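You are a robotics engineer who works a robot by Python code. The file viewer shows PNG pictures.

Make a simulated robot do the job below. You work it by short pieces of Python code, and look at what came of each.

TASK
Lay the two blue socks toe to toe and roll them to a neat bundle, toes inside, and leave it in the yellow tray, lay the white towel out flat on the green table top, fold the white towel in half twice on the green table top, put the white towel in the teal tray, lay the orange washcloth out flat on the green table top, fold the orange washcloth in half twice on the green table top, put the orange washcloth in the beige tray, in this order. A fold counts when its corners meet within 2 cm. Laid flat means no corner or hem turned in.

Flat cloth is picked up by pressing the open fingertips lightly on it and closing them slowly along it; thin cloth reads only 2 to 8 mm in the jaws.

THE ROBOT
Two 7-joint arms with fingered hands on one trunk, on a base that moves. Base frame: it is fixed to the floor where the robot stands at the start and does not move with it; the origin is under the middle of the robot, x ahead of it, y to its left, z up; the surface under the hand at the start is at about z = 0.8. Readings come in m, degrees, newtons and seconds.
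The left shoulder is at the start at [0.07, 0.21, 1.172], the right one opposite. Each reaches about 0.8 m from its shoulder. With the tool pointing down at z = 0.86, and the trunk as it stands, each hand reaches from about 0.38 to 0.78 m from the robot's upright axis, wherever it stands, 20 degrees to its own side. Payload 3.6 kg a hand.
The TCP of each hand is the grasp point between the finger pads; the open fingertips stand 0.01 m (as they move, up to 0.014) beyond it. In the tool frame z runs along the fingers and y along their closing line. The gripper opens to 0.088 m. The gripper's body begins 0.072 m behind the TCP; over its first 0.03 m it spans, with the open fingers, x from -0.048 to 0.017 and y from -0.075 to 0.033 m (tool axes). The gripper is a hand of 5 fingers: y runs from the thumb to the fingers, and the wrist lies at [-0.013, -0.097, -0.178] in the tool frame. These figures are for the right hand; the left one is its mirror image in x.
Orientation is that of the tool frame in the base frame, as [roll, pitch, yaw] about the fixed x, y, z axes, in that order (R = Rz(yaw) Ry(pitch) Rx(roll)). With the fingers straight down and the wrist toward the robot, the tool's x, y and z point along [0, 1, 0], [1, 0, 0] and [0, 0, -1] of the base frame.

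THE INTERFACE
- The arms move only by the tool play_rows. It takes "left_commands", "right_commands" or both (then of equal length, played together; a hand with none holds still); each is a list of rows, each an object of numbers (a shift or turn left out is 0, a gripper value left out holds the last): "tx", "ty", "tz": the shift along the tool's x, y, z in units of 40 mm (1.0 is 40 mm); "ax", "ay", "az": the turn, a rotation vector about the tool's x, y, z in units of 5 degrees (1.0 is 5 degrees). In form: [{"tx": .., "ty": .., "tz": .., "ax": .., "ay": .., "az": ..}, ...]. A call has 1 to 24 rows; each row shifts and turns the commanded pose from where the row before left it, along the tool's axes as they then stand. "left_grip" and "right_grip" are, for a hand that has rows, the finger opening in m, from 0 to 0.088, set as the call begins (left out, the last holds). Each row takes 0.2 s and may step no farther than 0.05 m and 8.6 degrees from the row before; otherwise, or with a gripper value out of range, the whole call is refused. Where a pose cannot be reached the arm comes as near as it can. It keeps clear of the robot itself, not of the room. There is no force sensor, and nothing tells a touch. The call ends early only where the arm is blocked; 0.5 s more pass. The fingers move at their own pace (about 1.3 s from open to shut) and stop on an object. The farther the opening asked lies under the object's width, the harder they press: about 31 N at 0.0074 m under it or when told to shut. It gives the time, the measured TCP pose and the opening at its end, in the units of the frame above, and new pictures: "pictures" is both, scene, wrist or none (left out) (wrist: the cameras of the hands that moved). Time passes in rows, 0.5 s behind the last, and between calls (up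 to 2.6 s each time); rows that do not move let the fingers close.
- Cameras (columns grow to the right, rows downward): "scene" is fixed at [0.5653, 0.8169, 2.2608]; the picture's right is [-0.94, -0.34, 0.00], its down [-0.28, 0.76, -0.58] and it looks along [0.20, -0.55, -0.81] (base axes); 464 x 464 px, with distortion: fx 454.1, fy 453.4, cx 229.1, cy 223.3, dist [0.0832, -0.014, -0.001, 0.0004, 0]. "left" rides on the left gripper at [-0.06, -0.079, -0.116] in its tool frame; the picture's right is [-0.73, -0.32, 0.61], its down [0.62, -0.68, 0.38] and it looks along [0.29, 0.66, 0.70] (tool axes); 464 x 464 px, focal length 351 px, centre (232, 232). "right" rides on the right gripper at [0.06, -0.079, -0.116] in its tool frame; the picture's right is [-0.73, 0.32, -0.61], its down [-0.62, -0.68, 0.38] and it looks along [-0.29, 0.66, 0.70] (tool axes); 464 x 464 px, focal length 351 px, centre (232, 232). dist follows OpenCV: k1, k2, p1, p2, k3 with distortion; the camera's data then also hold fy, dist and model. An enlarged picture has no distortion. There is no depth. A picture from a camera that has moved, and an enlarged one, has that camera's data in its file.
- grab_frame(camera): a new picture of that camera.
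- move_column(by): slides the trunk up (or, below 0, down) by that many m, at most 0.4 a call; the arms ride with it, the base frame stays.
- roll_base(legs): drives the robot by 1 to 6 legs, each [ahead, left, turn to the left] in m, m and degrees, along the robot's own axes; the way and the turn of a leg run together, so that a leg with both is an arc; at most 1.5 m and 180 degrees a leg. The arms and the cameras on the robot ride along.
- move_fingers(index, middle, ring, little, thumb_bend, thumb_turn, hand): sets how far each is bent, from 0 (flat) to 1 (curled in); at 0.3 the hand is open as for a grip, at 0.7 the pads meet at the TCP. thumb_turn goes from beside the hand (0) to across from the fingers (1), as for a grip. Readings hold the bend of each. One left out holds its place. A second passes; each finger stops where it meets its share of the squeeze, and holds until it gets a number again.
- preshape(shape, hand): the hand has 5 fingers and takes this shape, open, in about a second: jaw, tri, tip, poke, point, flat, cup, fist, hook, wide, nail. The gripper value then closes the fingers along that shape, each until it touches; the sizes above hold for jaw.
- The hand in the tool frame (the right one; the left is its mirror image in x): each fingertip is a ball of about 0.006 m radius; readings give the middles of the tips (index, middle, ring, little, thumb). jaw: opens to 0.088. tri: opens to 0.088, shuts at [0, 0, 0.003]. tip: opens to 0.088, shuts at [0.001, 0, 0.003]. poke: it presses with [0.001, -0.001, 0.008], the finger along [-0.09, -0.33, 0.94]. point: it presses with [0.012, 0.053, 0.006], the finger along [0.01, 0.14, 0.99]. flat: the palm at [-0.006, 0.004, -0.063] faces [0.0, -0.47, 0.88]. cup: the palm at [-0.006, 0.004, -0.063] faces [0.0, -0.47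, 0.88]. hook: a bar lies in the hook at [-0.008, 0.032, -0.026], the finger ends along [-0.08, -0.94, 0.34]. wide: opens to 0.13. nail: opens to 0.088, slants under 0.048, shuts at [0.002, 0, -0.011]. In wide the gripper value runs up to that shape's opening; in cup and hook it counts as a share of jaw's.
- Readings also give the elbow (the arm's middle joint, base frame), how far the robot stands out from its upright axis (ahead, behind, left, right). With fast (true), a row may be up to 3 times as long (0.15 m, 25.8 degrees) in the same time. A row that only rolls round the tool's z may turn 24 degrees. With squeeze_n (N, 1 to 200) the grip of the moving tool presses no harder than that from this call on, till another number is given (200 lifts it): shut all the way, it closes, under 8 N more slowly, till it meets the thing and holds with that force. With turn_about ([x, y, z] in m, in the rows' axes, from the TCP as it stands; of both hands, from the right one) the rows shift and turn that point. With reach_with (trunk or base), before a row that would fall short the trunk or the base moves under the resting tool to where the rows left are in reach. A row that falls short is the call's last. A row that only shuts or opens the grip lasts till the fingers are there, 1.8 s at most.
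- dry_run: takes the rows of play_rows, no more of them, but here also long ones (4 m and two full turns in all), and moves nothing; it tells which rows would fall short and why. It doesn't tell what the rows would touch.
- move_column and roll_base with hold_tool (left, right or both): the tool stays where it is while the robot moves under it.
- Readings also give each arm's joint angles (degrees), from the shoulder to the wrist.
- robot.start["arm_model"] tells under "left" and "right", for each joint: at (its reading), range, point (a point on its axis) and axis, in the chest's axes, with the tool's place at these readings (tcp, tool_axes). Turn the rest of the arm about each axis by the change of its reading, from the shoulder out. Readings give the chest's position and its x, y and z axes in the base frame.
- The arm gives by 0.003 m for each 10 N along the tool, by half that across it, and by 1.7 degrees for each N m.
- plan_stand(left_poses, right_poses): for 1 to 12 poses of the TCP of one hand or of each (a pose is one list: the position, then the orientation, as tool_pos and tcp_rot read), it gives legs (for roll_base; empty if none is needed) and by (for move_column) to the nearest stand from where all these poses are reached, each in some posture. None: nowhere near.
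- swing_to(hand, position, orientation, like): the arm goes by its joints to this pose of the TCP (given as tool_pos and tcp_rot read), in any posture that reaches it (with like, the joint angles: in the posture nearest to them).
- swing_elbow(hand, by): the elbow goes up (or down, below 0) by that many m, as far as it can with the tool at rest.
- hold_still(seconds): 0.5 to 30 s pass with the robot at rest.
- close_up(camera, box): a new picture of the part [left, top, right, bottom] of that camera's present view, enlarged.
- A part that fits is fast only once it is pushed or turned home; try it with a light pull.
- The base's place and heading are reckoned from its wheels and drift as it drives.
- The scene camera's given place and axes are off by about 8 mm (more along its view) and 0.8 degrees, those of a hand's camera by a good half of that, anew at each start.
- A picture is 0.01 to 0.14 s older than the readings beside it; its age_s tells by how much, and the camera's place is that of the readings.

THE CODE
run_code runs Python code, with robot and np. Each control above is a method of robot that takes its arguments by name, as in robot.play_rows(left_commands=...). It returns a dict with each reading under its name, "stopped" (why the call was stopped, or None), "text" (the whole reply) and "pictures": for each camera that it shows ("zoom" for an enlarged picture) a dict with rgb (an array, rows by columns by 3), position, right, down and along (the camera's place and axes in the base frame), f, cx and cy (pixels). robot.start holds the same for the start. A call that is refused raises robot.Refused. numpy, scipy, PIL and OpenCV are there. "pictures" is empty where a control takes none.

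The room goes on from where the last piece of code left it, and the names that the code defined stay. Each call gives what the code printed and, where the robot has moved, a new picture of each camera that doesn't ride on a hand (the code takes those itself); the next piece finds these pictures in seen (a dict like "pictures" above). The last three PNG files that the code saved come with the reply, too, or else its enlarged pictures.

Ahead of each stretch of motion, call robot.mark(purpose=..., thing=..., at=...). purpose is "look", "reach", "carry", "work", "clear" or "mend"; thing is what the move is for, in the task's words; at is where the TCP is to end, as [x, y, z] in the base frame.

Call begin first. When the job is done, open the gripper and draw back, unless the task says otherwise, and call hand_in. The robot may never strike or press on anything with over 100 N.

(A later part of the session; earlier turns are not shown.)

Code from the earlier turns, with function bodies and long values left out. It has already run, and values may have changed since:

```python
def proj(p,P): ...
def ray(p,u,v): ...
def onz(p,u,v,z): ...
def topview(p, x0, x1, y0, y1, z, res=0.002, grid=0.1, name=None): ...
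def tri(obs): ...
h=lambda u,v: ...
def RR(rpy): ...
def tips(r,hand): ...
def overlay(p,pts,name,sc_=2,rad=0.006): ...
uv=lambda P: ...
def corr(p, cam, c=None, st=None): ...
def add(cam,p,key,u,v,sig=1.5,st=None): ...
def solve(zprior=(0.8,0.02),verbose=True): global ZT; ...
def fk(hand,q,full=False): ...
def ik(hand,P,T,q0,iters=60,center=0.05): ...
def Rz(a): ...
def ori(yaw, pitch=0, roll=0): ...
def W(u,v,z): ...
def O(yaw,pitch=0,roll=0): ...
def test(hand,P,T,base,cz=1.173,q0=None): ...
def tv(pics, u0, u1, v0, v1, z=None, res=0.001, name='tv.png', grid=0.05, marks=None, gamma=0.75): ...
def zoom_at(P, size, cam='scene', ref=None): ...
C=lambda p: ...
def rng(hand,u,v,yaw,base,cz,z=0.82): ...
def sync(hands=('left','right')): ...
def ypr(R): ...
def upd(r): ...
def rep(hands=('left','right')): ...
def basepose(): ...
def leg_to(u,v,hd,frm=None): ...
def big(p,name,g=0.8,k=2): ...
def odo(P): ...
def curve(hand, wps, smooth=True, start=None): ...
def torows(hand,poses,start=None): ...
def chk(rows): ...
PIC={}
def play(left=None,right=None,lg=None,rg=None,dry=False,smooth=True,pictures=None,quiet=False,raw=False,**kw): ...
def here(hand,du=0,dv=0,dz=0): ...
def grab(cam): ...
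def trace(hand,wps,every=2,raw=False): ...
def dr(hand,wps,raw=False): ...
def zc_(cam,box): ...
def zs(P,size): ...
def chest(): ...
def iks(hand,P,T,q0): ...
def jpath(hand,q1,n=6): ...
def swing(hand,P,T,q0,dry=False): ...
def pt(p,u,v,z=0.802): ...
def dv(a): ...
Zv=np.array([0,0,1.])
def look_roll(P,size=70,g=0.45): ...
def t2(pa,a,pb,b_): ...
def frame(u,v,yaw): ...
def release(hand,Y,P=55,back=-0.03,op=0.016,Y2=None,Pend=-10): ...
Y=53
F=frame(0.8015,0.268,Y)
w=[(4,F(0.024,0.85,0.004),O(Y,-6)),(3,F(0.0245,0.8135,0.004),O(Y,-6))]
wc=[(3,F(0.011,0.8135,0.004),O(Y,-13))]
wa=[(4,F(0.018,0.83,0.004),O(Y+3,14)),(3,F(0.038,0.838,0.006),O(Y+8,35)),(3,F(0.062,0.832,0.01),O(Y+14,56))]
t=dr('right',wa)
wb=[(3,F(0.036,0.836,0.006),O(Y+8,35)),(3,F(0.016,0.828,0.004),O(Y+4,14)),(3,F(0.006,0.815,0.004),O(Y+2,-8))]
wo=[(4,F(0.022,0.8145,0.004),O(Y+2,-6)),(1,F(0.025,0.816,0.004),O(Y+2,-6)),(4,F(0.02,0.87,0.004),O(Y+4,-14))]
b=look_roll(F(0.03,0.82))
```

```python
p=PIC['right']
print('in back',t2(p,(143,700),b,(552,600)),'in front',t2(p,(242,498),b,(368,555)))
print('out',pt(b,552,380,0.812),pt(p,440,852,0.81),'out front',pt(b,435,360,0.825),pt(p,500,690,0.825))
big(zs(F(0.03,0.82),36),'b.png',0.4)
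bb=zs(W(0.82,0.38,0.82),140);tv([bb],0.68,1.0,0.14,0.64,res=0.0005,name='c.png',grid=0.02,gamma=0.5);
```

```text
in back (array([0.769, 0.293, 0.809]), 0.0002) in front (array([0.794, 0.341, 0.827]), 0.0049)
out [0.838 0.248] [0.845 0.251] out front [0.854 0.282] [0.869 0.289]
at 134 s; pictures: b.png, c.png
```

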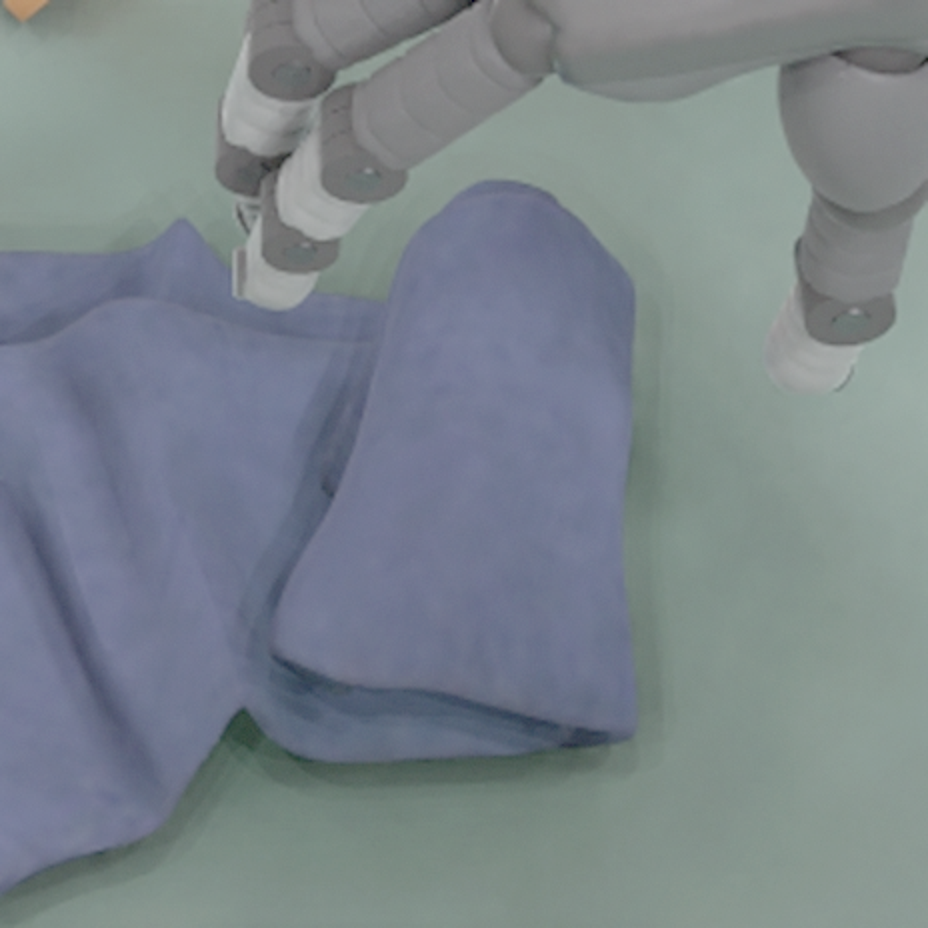

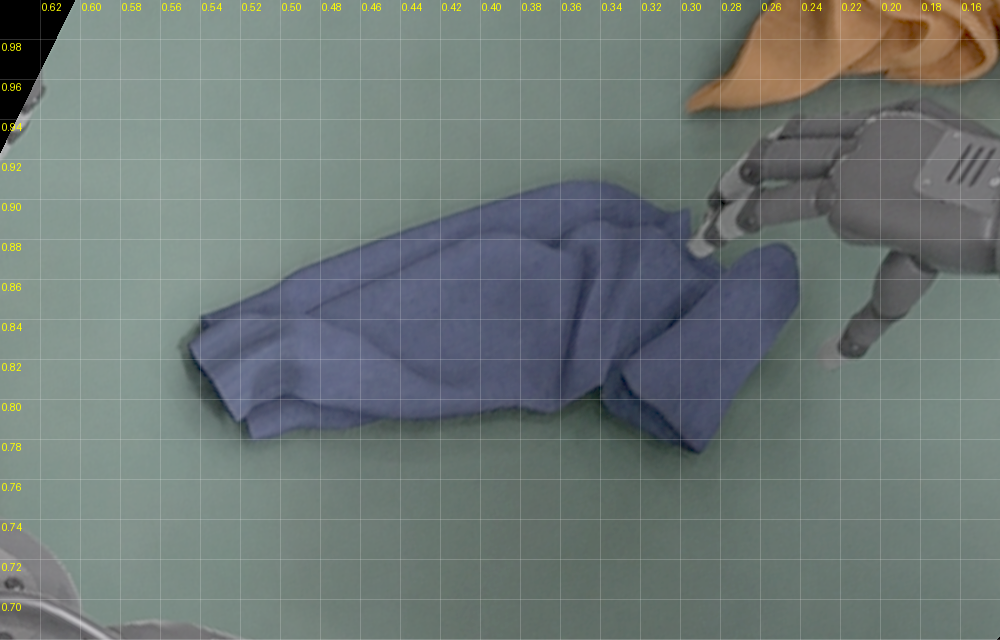

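```python
sync(('right',));Y=58;F=frame(0.8045,0.271,Y)
robot.mark(purpose='work',thing='socks (roll)',at=W(0.835,0.328,0.83).tolist())
w=[(3,F(0.008,0.85,0.004),O(Y,-23)),(3,F(0.011,0.8172,0.004),O(Y,-23))]
wc=[(4,F(0.015,0.817,0.004),O(Y,-23))]
wa=[(3,F(-0.004,0.826,0.003),O(Y+2,-6)),(3,F(0.004,0.845,0.002),O(Y+8,15)),(3,W(0.822,0.296,0.852),O(Y+15,36)),(3,W(0.835,0.328,0.832),O(Y+22,54))]
t=dr('right',w+wc+wa);print(t);assert 'every' in t
play(right=w,rg=0.032,pictures='wrist');big(PIC['right'],'a.png',0.55)
play(right=wc,rg=0,pictures='wrist');big(PIC['right'],'b.png',0.55);b=look_roll(here('right'))
```

```text
every row is in reach
t 135.4 stopped None base [ 0.356  0.239 12.5  ] chest z 1.1712
  right [0.8038 0.2814 0.8189] [ 58.1 -22.7   0.2] err mm [-3.2 -1.1  1.7] w 0.033 q [61, 51, -102, 119, -8, -29, 76] elb [ 0.696 -0.129  1.064] bend [0.55, 0.55, 0.55, 0.55, 0.55, 1.0] tipz [0.825  0.8241 0.828  0.8374 0.8089]
t 137.2 stopped None base [ 0.356  0.239 12.5  ] chest z 1.1712
  right [0.807  0.2852 0.8175] [ 58.  -22.8   0. ] err mm [-2.  -0.7  0.5] w 0.0 q [61, 50, -102, 118, -7, -29, 76] elb [ 0.699 -0.125  1.065] bend [0.68, 0.7, 0.72, 0.72, 0.7, 1.0] tipz [0.8157 0.8143 0.8163 0.8275 0.8088]
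at 138 s; pictures: scene, a.png, b.png, c.png
```

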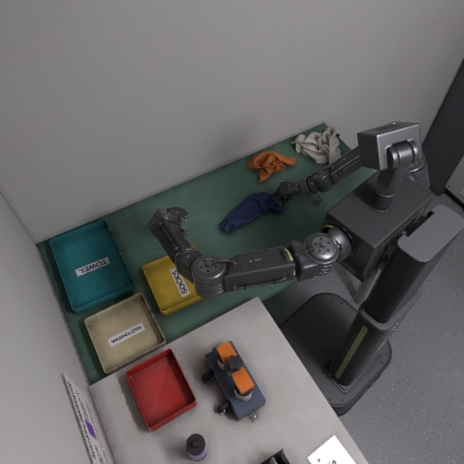

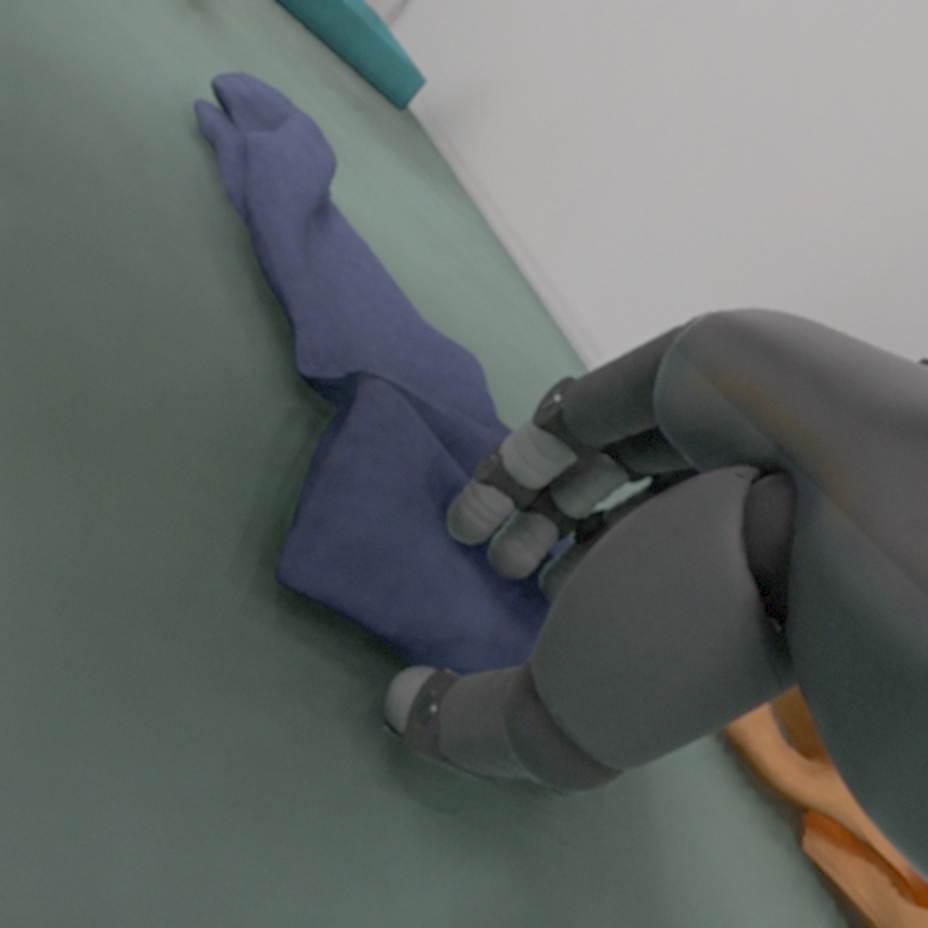

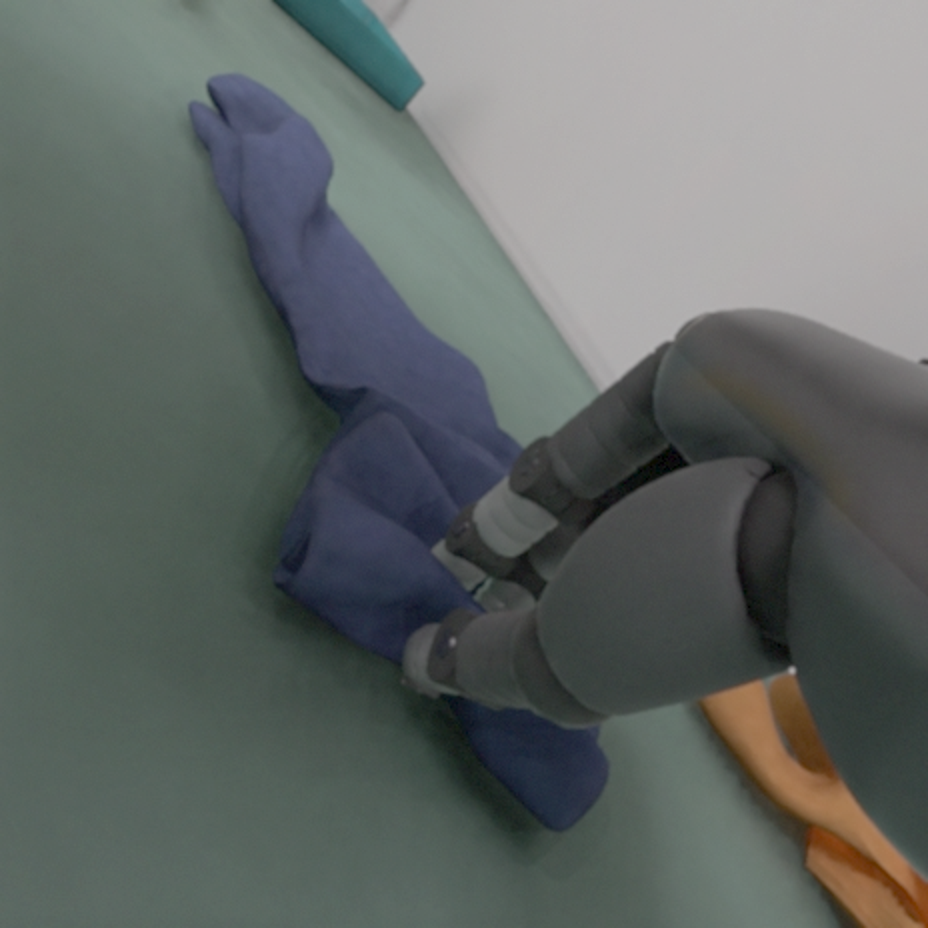

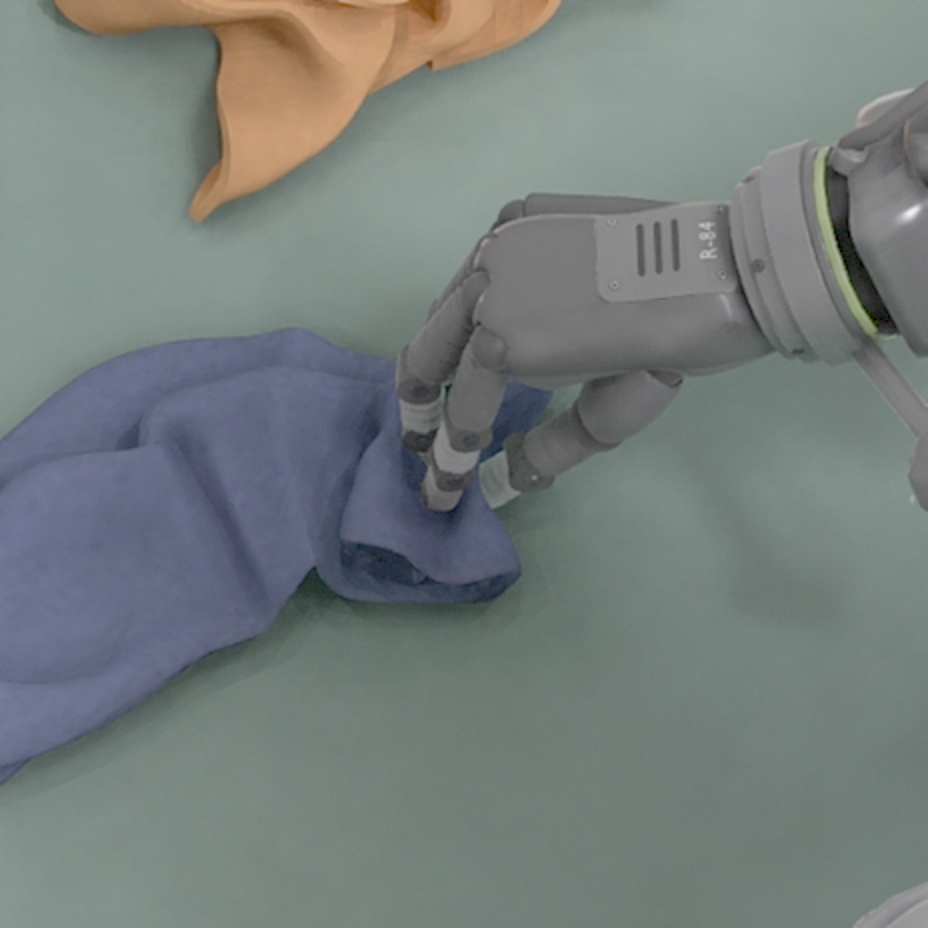

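```python
play(right=wa,pictures='wrist');big(PIC['right'],'a.png',0.55);b=look_roll(here('right'))
```

```text
t 140.9 stopped None base [ 0.356  0.239 12.5  ] chest z 1.1707
  right [0.8343 0.3276 0.8334] [79.7 54.2  0.1] err mm [-0.7 -0.4  1.4] w 0.0 q [87, -5, -120, 58, 102, -80, -6] elb [0.75  0.166 1.142] bend [0.67, 0.7, 0.72, 0.72, 0.7, 1.0] tipz [0.8281 0.8285 0.8338 0.8398 0.8379]
at 141 s; pictures: scene, a.png, c.png
```

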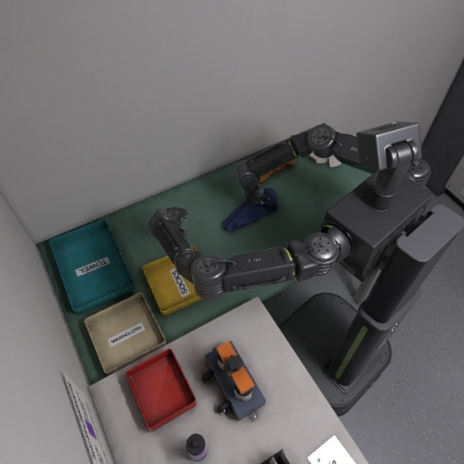

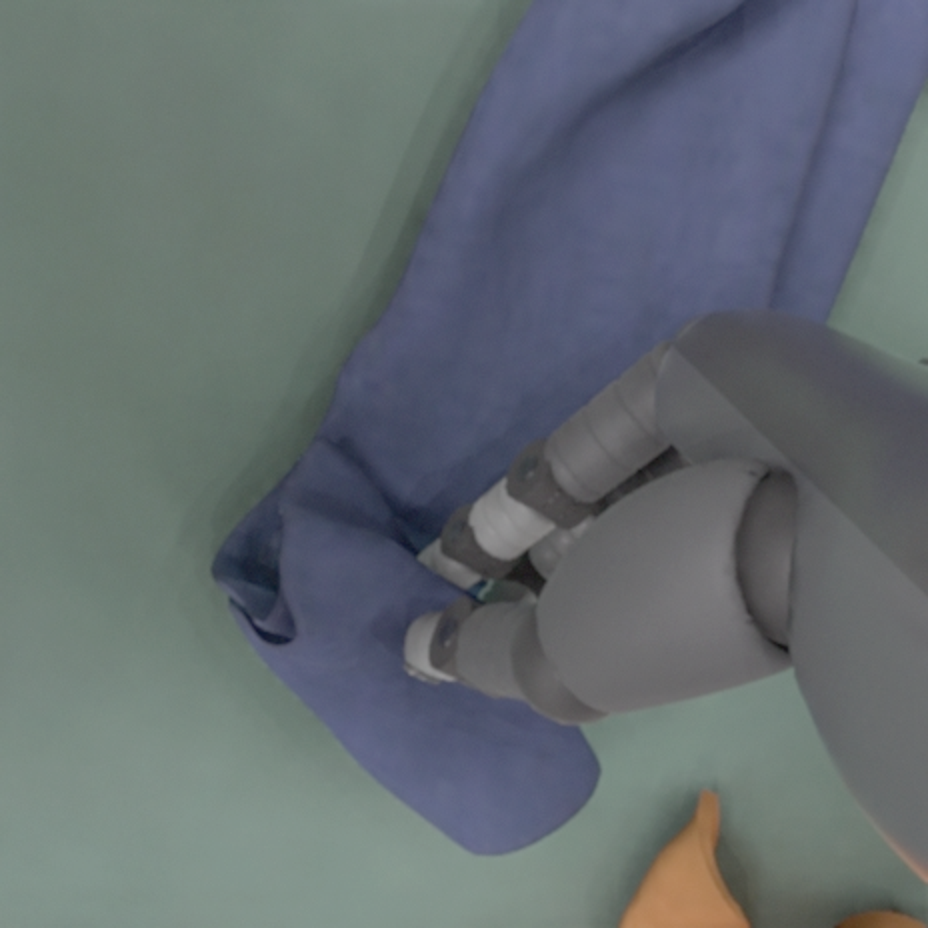

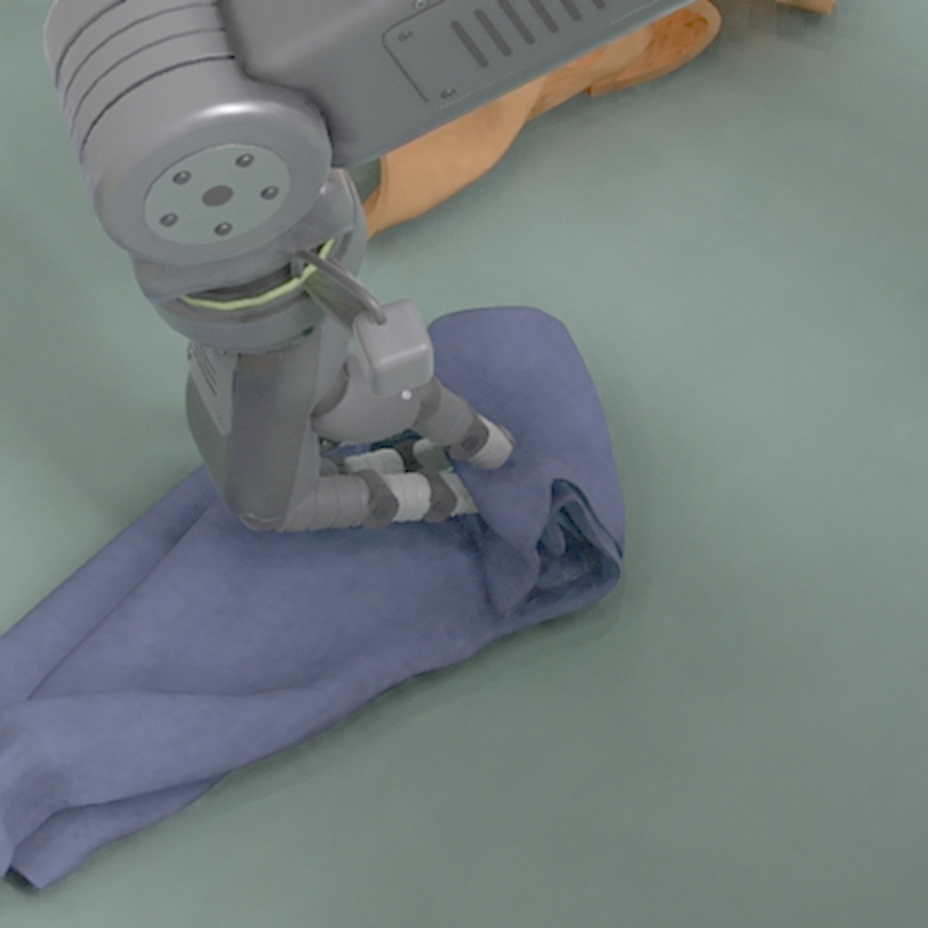

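```python
w=[(2,W(0.836,0.347,0.829),O(84,49))]
t=dr('right',w);print(t);assert 'every' in t
play(right=w,quiet=True)
release('right',84,P=49,Y2=86,Pend=-16);big(PIC['right'],'a.png',0.55);b=look_roll(W(0.83,0.33,0.82))
bb=zs(W(0.82,0.38,0.82),110);tv([bb],0.72,0.96,0.22,0.58,res=0.0004,name='b.png',grid=0.02,gamma=0.5);
```

```text
every row is in reach
t 147.4 stopped None base [ 0.356  0.239 12.5  ] chest z 1.1715
  right [0.8326 0.3156 0.8785] [ 86.  -15.7  -0.2] err mm [-0.3 -1.5 -0.5] w 0.0173 q [69, 45, -91, 105, 90, -28, -24] elb [ 0.73  -0.093  1.088] bend [0.63, 0.63, 0.63, 0.63, 0.62, 1.0] tipz [0.8798 0.8796 0.8828 0.8922 0.8727]
at 147 s; pictures: scene, a.png, c.png, b.png
```

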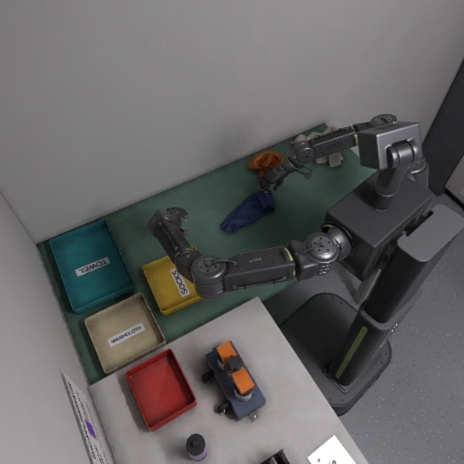

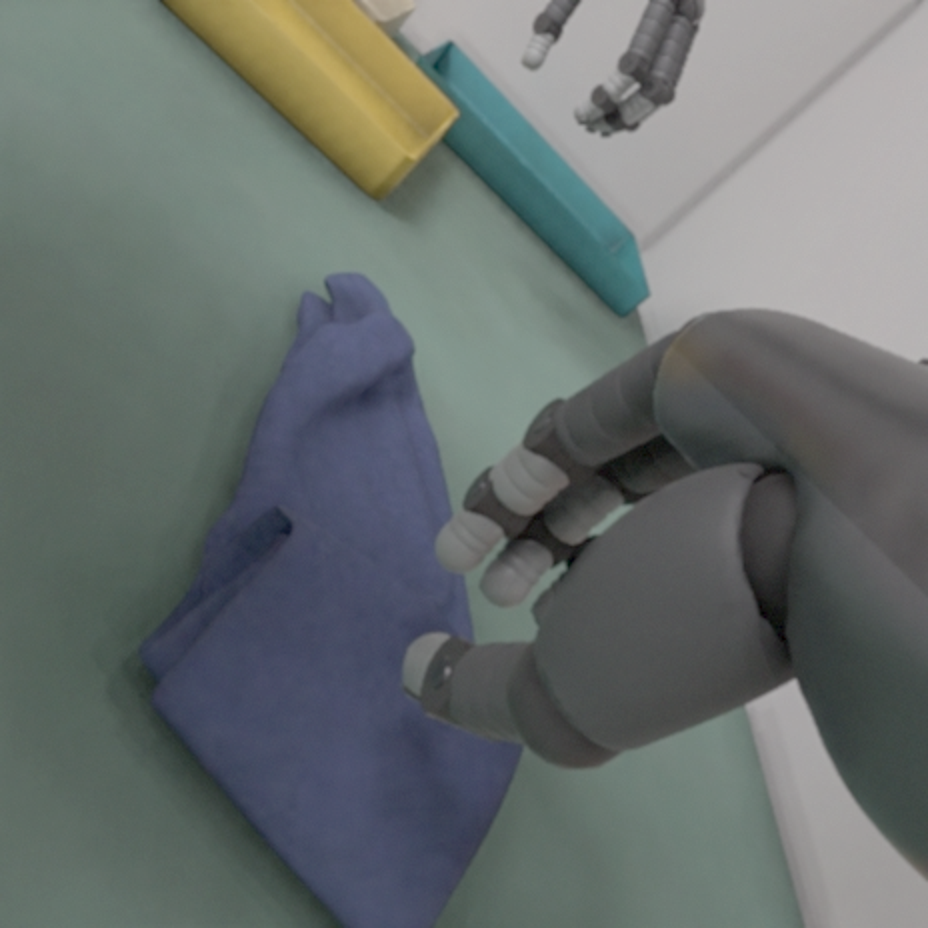

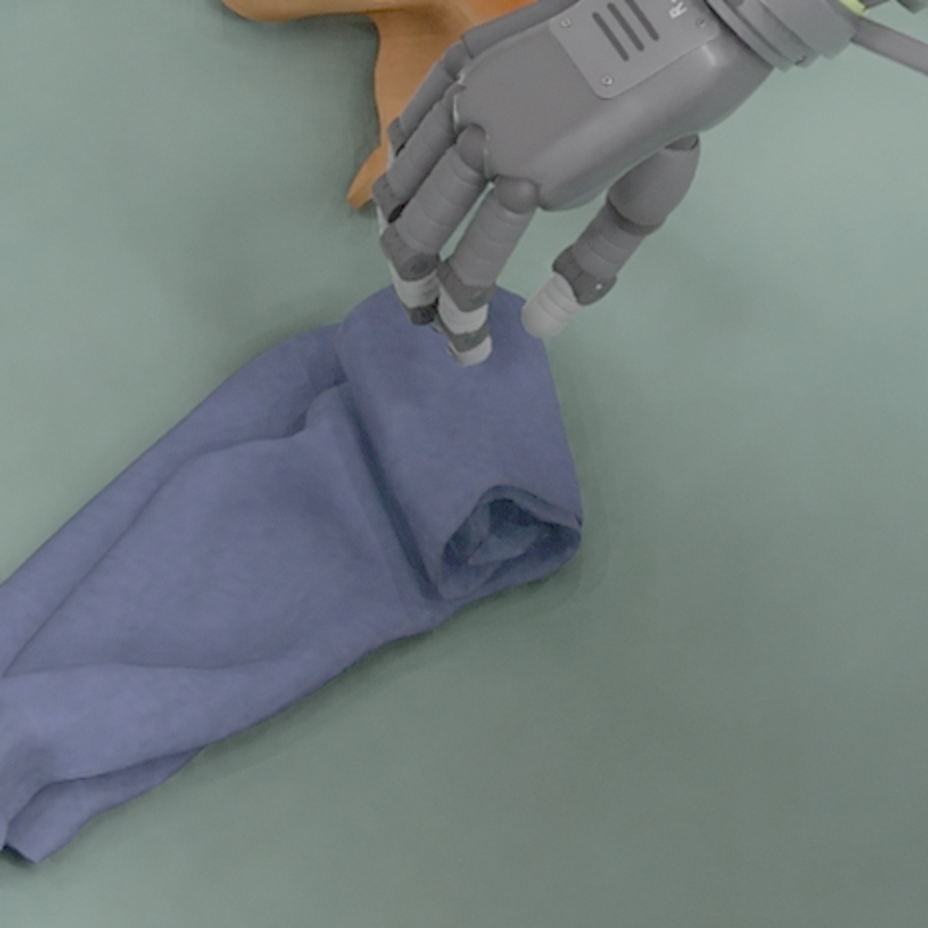

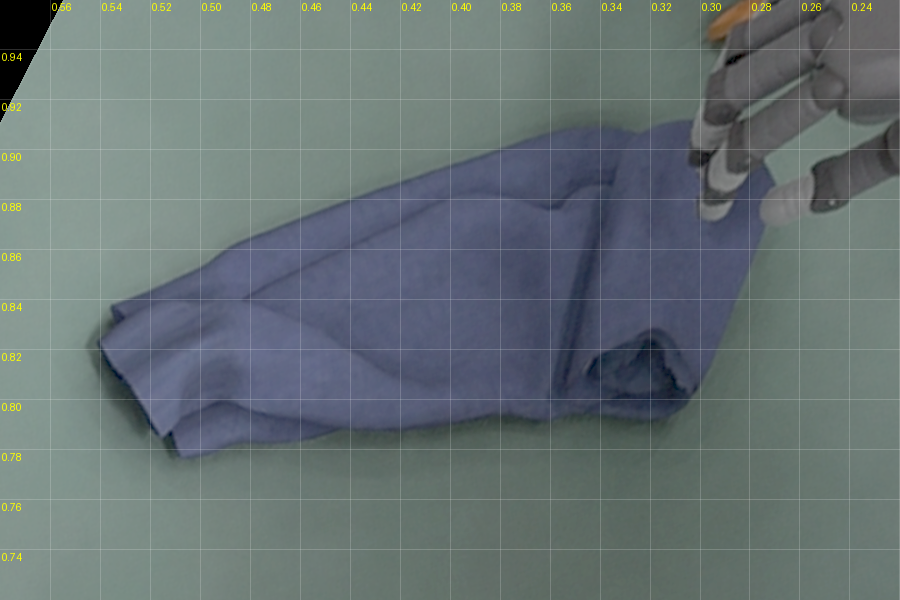

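```python
p=PIC['right']
print('in back',t2(p,(153,700),b,(581,522)),'in top',t2(p,(290,532),b,(470,505)),'in front',t2(p,(275,508),b,(443,560)))
print('back',pt(b,545,350,0.815),pt(p,350,925,0.815),'front',pt(b,340,345,0.825),pt(b,435,585,0.815))
sync(('right',));Y=76;F=frame(0.834,0.296,Y)
w=[(3,F(0.006,0.858,0.004),O(Y,-28)),(3,F(0.011,0.8195,0.004),O(Y,-28))]
wc=[(4,F(0.016,0.819,0.004),O(Y,-26))]
wa=[(3,W(0.836,0.282,0.83),O(80,-8)),(3,W(0.838,0.278,0.85),O(86,14)),(3,W(0.839,0.31,0.857),O(91,34)),(3,W(0.838,0.352,0.835),O(95,50))]
print(dr('right',w+wc+wa))
```

```text
in back (array([0.797, 0.307, 0.812]), 0.0005) in top (array([0.801, 0.346, 0.841]), 0.0001) in front (array([0.796, 0.359, 0.831]), 0.0017)
back [0.857 0.282] [0.858 0.28 ] front [0.883 0.34 ] [0.797 0.359]
every row is in reach
at 147 s; pictures: scene
```

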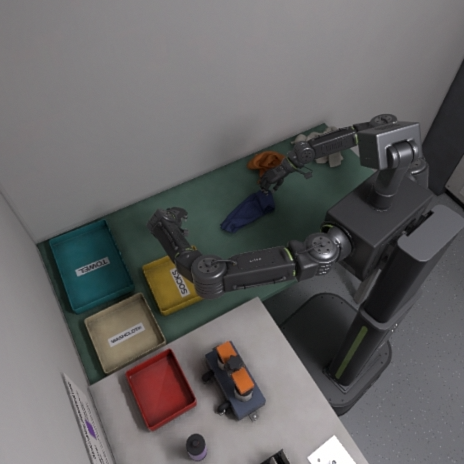

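```python
Y=74;F=frame(0.836,0.291,Y)
w=[(3,F(0.007,0.858,0.004),O(Y,-27)),(3,F(0.012,0.8195,0.004),O(Y,-27))]
wc=[(4,F(0.017,0.819,0.004),O(Y,-25))]
play(right=w,rg=0.038,quiet=True)
play(right=wc,rg=0,pictures='wrist');big(PIC['right'],'b.png',0.55)
play(right=wa,pictures='wrist');big(PIC['right'],'a.png',0.55);b=look_roll(here('right'))
```

```text
t 150.5 stopped None base [ 0.356  0.239 12.5  ] chest z 1.1715
  right [0.8362 0.3091 0.8209] [ 73.9 -25.5  -0.2] err mm [-0.6  0.7  1.9] w 0.0064 q [53, 47, -86, 104, 64, -12, -5] elb [ 0.696 -0.113  1.035] bend [0.67, 0.68, 0.71, 0.69, 0.64, 1.0] tipz [0.821  0.8204 0.8206 0.8337 0.812 ]
t 154.1 stopped None base [ 0.356  0.239 12.5  ] chest z 1.1752
  right [0.836  0.3533 0.8368] [94.8 49.8  0. ] err mm [-2.   1.3  1.8] w 0.0 q [83, -5, -111, 59, 91, -81, -17] elb [0.752 0.166 1.126] bend [0.67, 0.71, 0.72, 0.72, 0.67, 1.0] tipz [0.8307 0.8321 0.8378 0.8435 0.844 ]
at 155 s; pictures: scene, b.png, a.png, c.png
```

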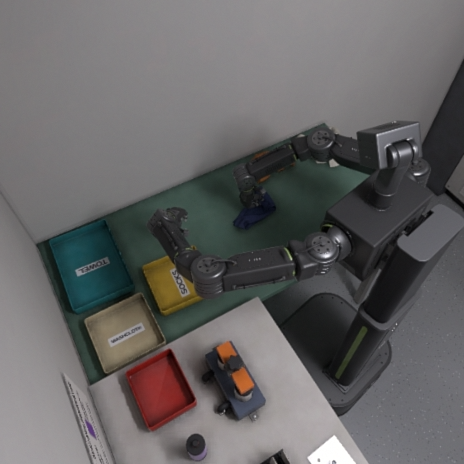

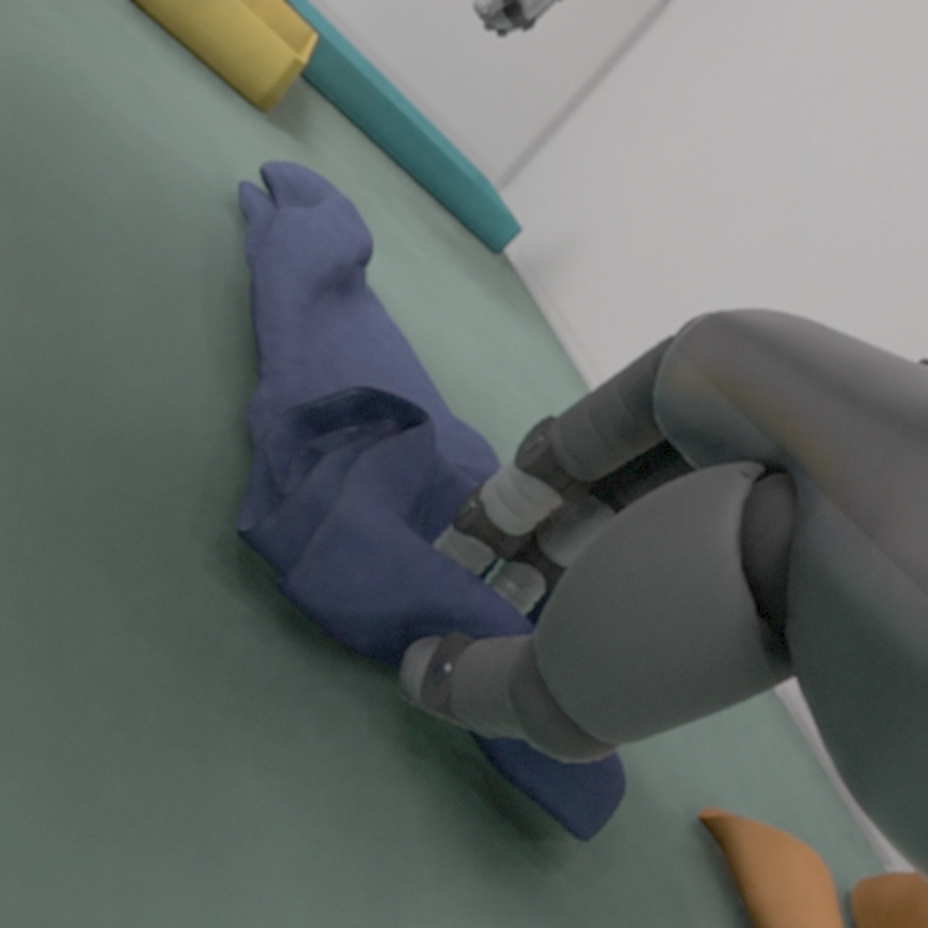

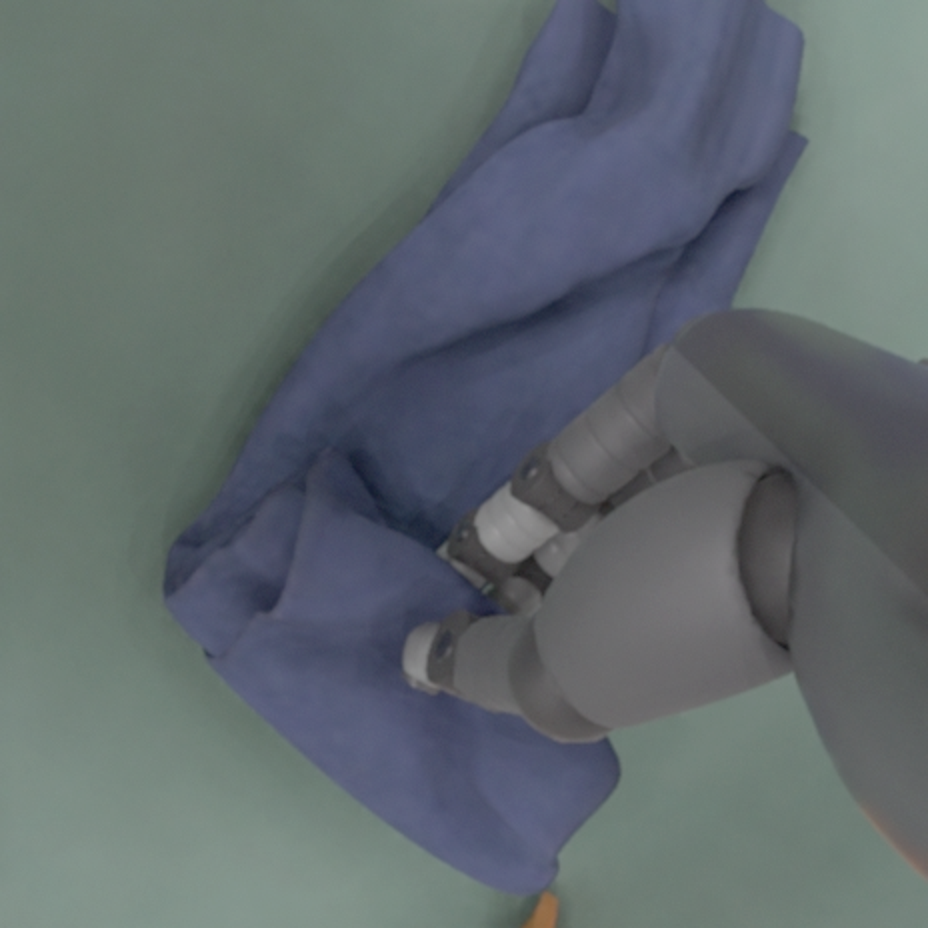

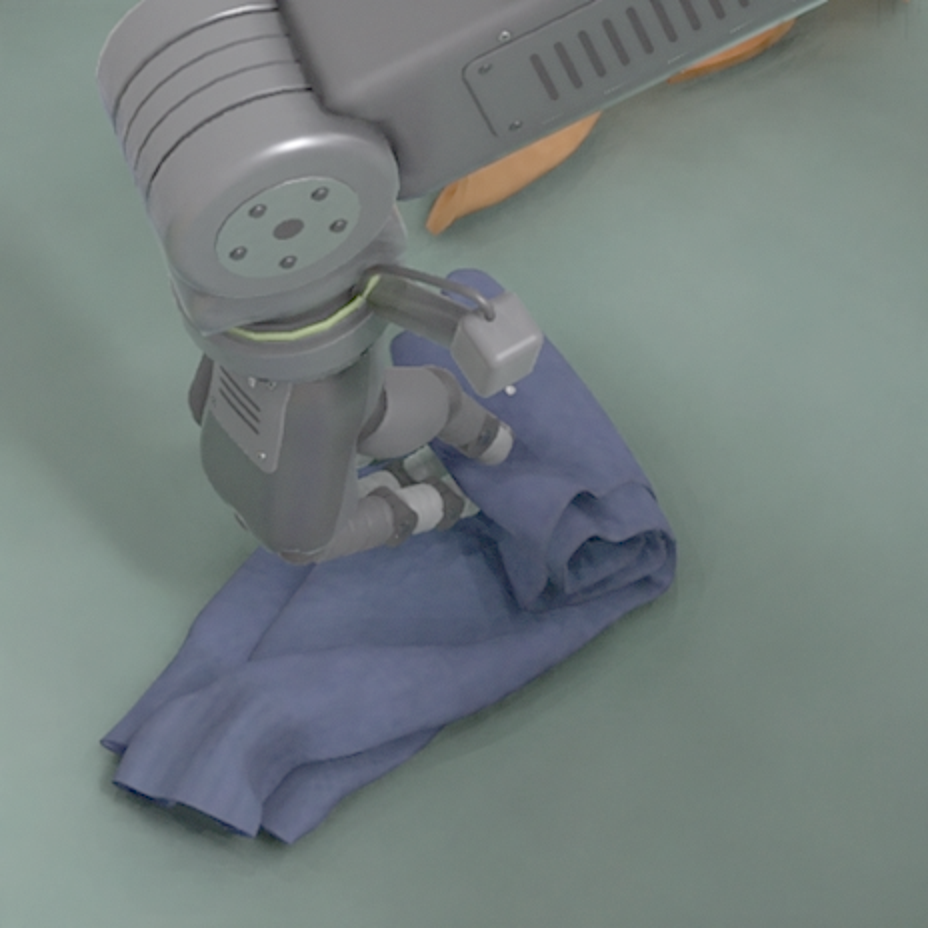

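```python
p1=here('right');Y=95
w3=[(2,p1+0.003*Zv+0.002*dv(Y),O(Y,48)),(2,p1+0.02*dv(Y)+0.018*Zv,O(Y,38)),(3,p1+0.01*dv(Y)+0.047*Zv,O(Y,15)),(4,p1-0.035*dv(Y)+0.048*Zv,O(Y,-18))]
t=dr('right',w3);print(t);assert 'every' in t
play(right=w3,rg=0.018,pictures='wrist');big(PIC['right'],'a.png',0.55);b=look_roll(W(0.83,0.35,0.82))
bb=zs(W(0.82,0.38,0.82),110);tv([bb],0.72,0.96,0.22,0.58,res=0.0004,name='b.png',grid=0.02,gamma=0.5);
```

```text
every row is in reach
t 157.4 stopped None base [ 0.356  0.239 12.5  ] chest z 1.1725
  right [0.8406 0.3196 0.8824] [ 94.6 -18.2  -0.1] err mm [-0.4  2.5 -0.6] w 0.019 q [64, 43, -82, 98, 108, -37, -48] elb [ 0.728 -0.086  1.07 ] bend [0.62, 0.62, 0.62, 0.62, 0.61, 1.0] tipz [0.884  0.8844 0.8875 0.8965 0.8756]
at 157 s; pictures: scene, a.png, c.png, b.png
```

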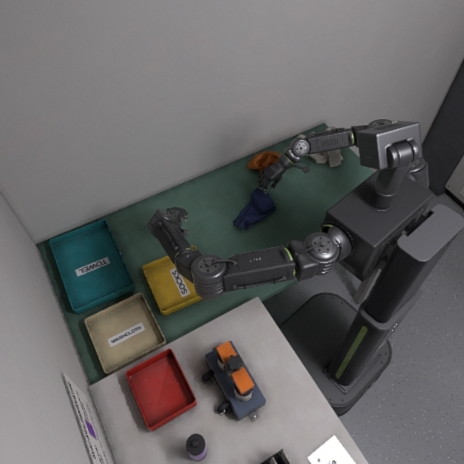

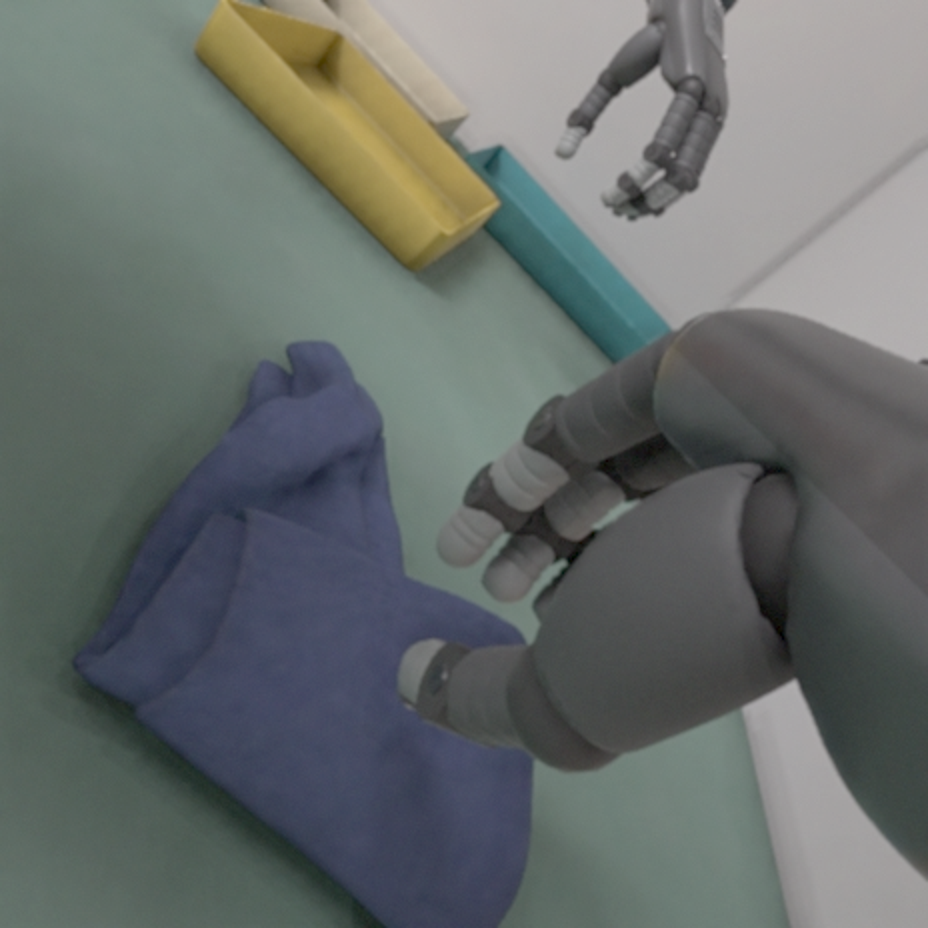

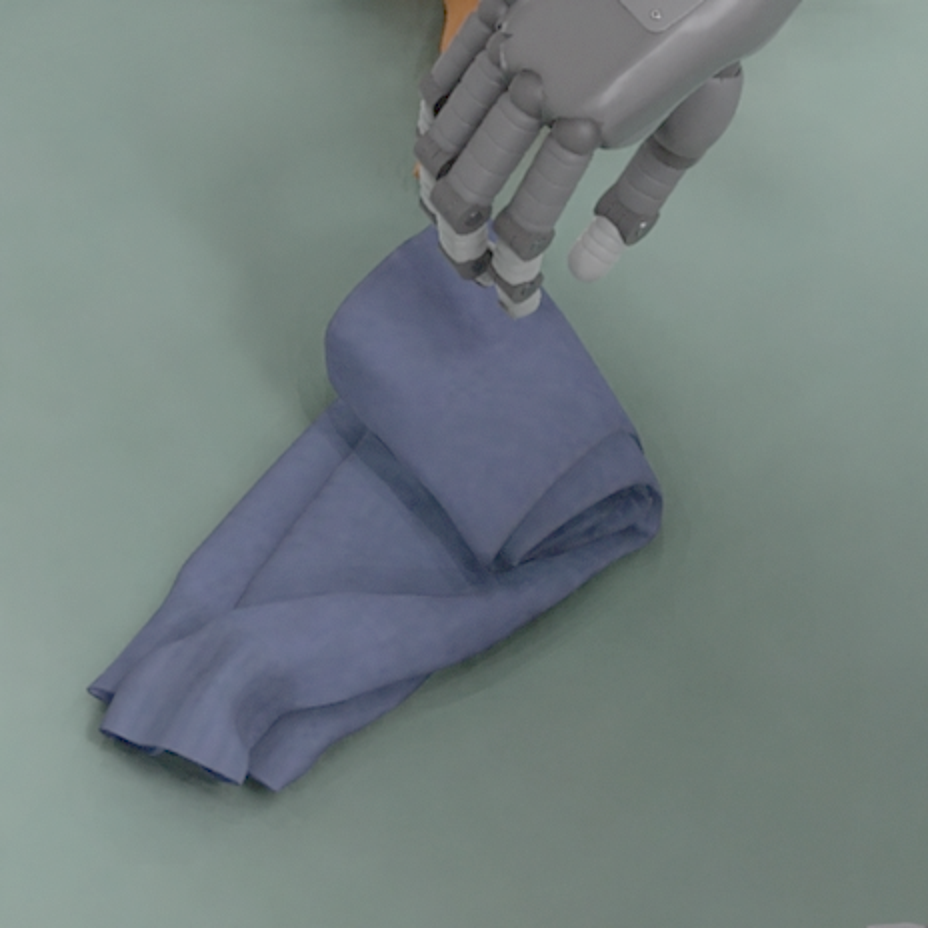

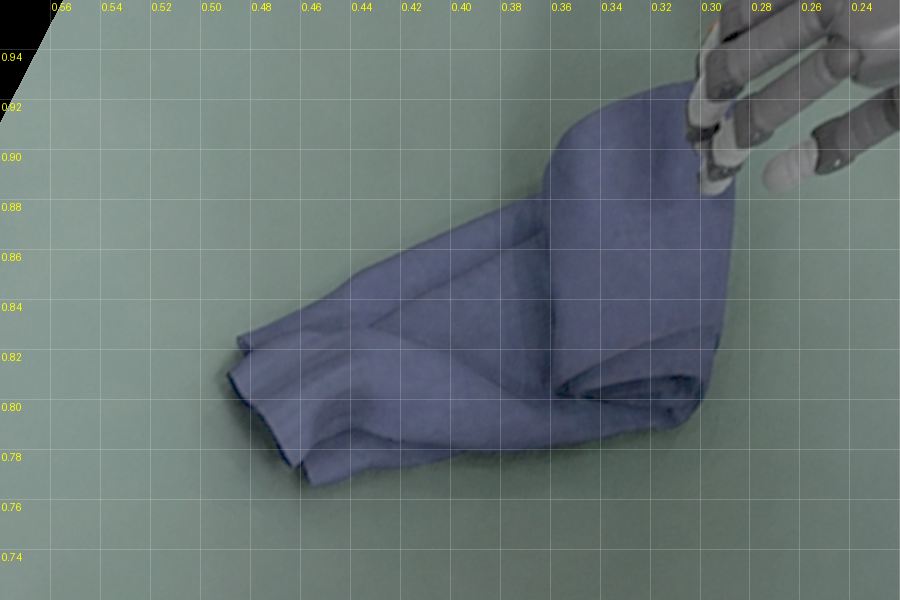

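```python
p=PIC['right']
print('in back',t2(p,(76,662),b,(660,520)),t2(p,(137,715),b,(640,445)),'in front',t2(p,(243,512),b,(492,565)))
print('back',pt(b,545,295,0.815),pt(p,385,925,0.815))
sync(('right',));Y=86;F=frame(0.848,0.297,Y)
w=[(3,F(0.007,0.858,0.004),O(Y,-25)),(3,F(0.013,0.8195,0.004),O(Y,-25))]
wc=[(4,F(0.018,0.819,0.004),O(Y,-24))]
wa=[(3,W(0.852,0.284,0.83),O(91,-6)),(3,W(0.856,0.275,0.85),O(97,15)),(3,W(0.85,0.305,0.858),O(102,34)),(3,W(0.838,0.35,0.835),O(105,48))]
t=dr('right',w+wc+wa);print(t);assert 'every' in t
play(right=w,rg=0.04,quiet=True)
play(right=wc,rg=0,pictures='wrist');big(PIC['right'],'b.png',0.55)
play(right=wa,pictures='wrist');big(PIC['right'],'a.png',0.55);b=look_roll(here('right'))
```

```text
in back (array([0.789, 0.308, 0.811]), 0.0004) (array([0.808, 0.302, 0.82 ]), 0.0019) in front (array([0.794, 0.366, 0.822]), 0.0018)
back [0.877 0.294] [0.884 0.297]
every row is in reach
t 160.5 stopped None base [ 0.356  0.239 12.5  ] chest z 1.1716
  right [0.8439 0.3151 0.8222] [ 86.4 -23.8   0.2] err mm [-1.4 -0.2  3.2] w 0.0061 q [52, 42, -79, 94, 109, -26, -56] elb [ 0.704 -0.089  1.022] bend [0.63, 0.65, 0.66, 0.69, 0.66, 1.0] tipz [0.8224 0.8226 0.8263 0.8342 0.8135]
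t 164.1 stopped None base [ 0.356  0.239 12.5  ] chest z 1.17
  right [0.8365 0.3485 0.8389] [105.2  47.9   0.2] err mm [-1.5 -1.5  3.9] w 0.0 q [84, -1, -109, 66, 88, -80, -23] elb [0.758 0.146 1.132] bend [0.68, 0.7, 0.72, 0.72, 0.7, 1.0] tipz [0.8343 0.8336 0.8387 0.8452 0.8448]
at 164 s; pictures: scene, b.png, a.png, c.png
```

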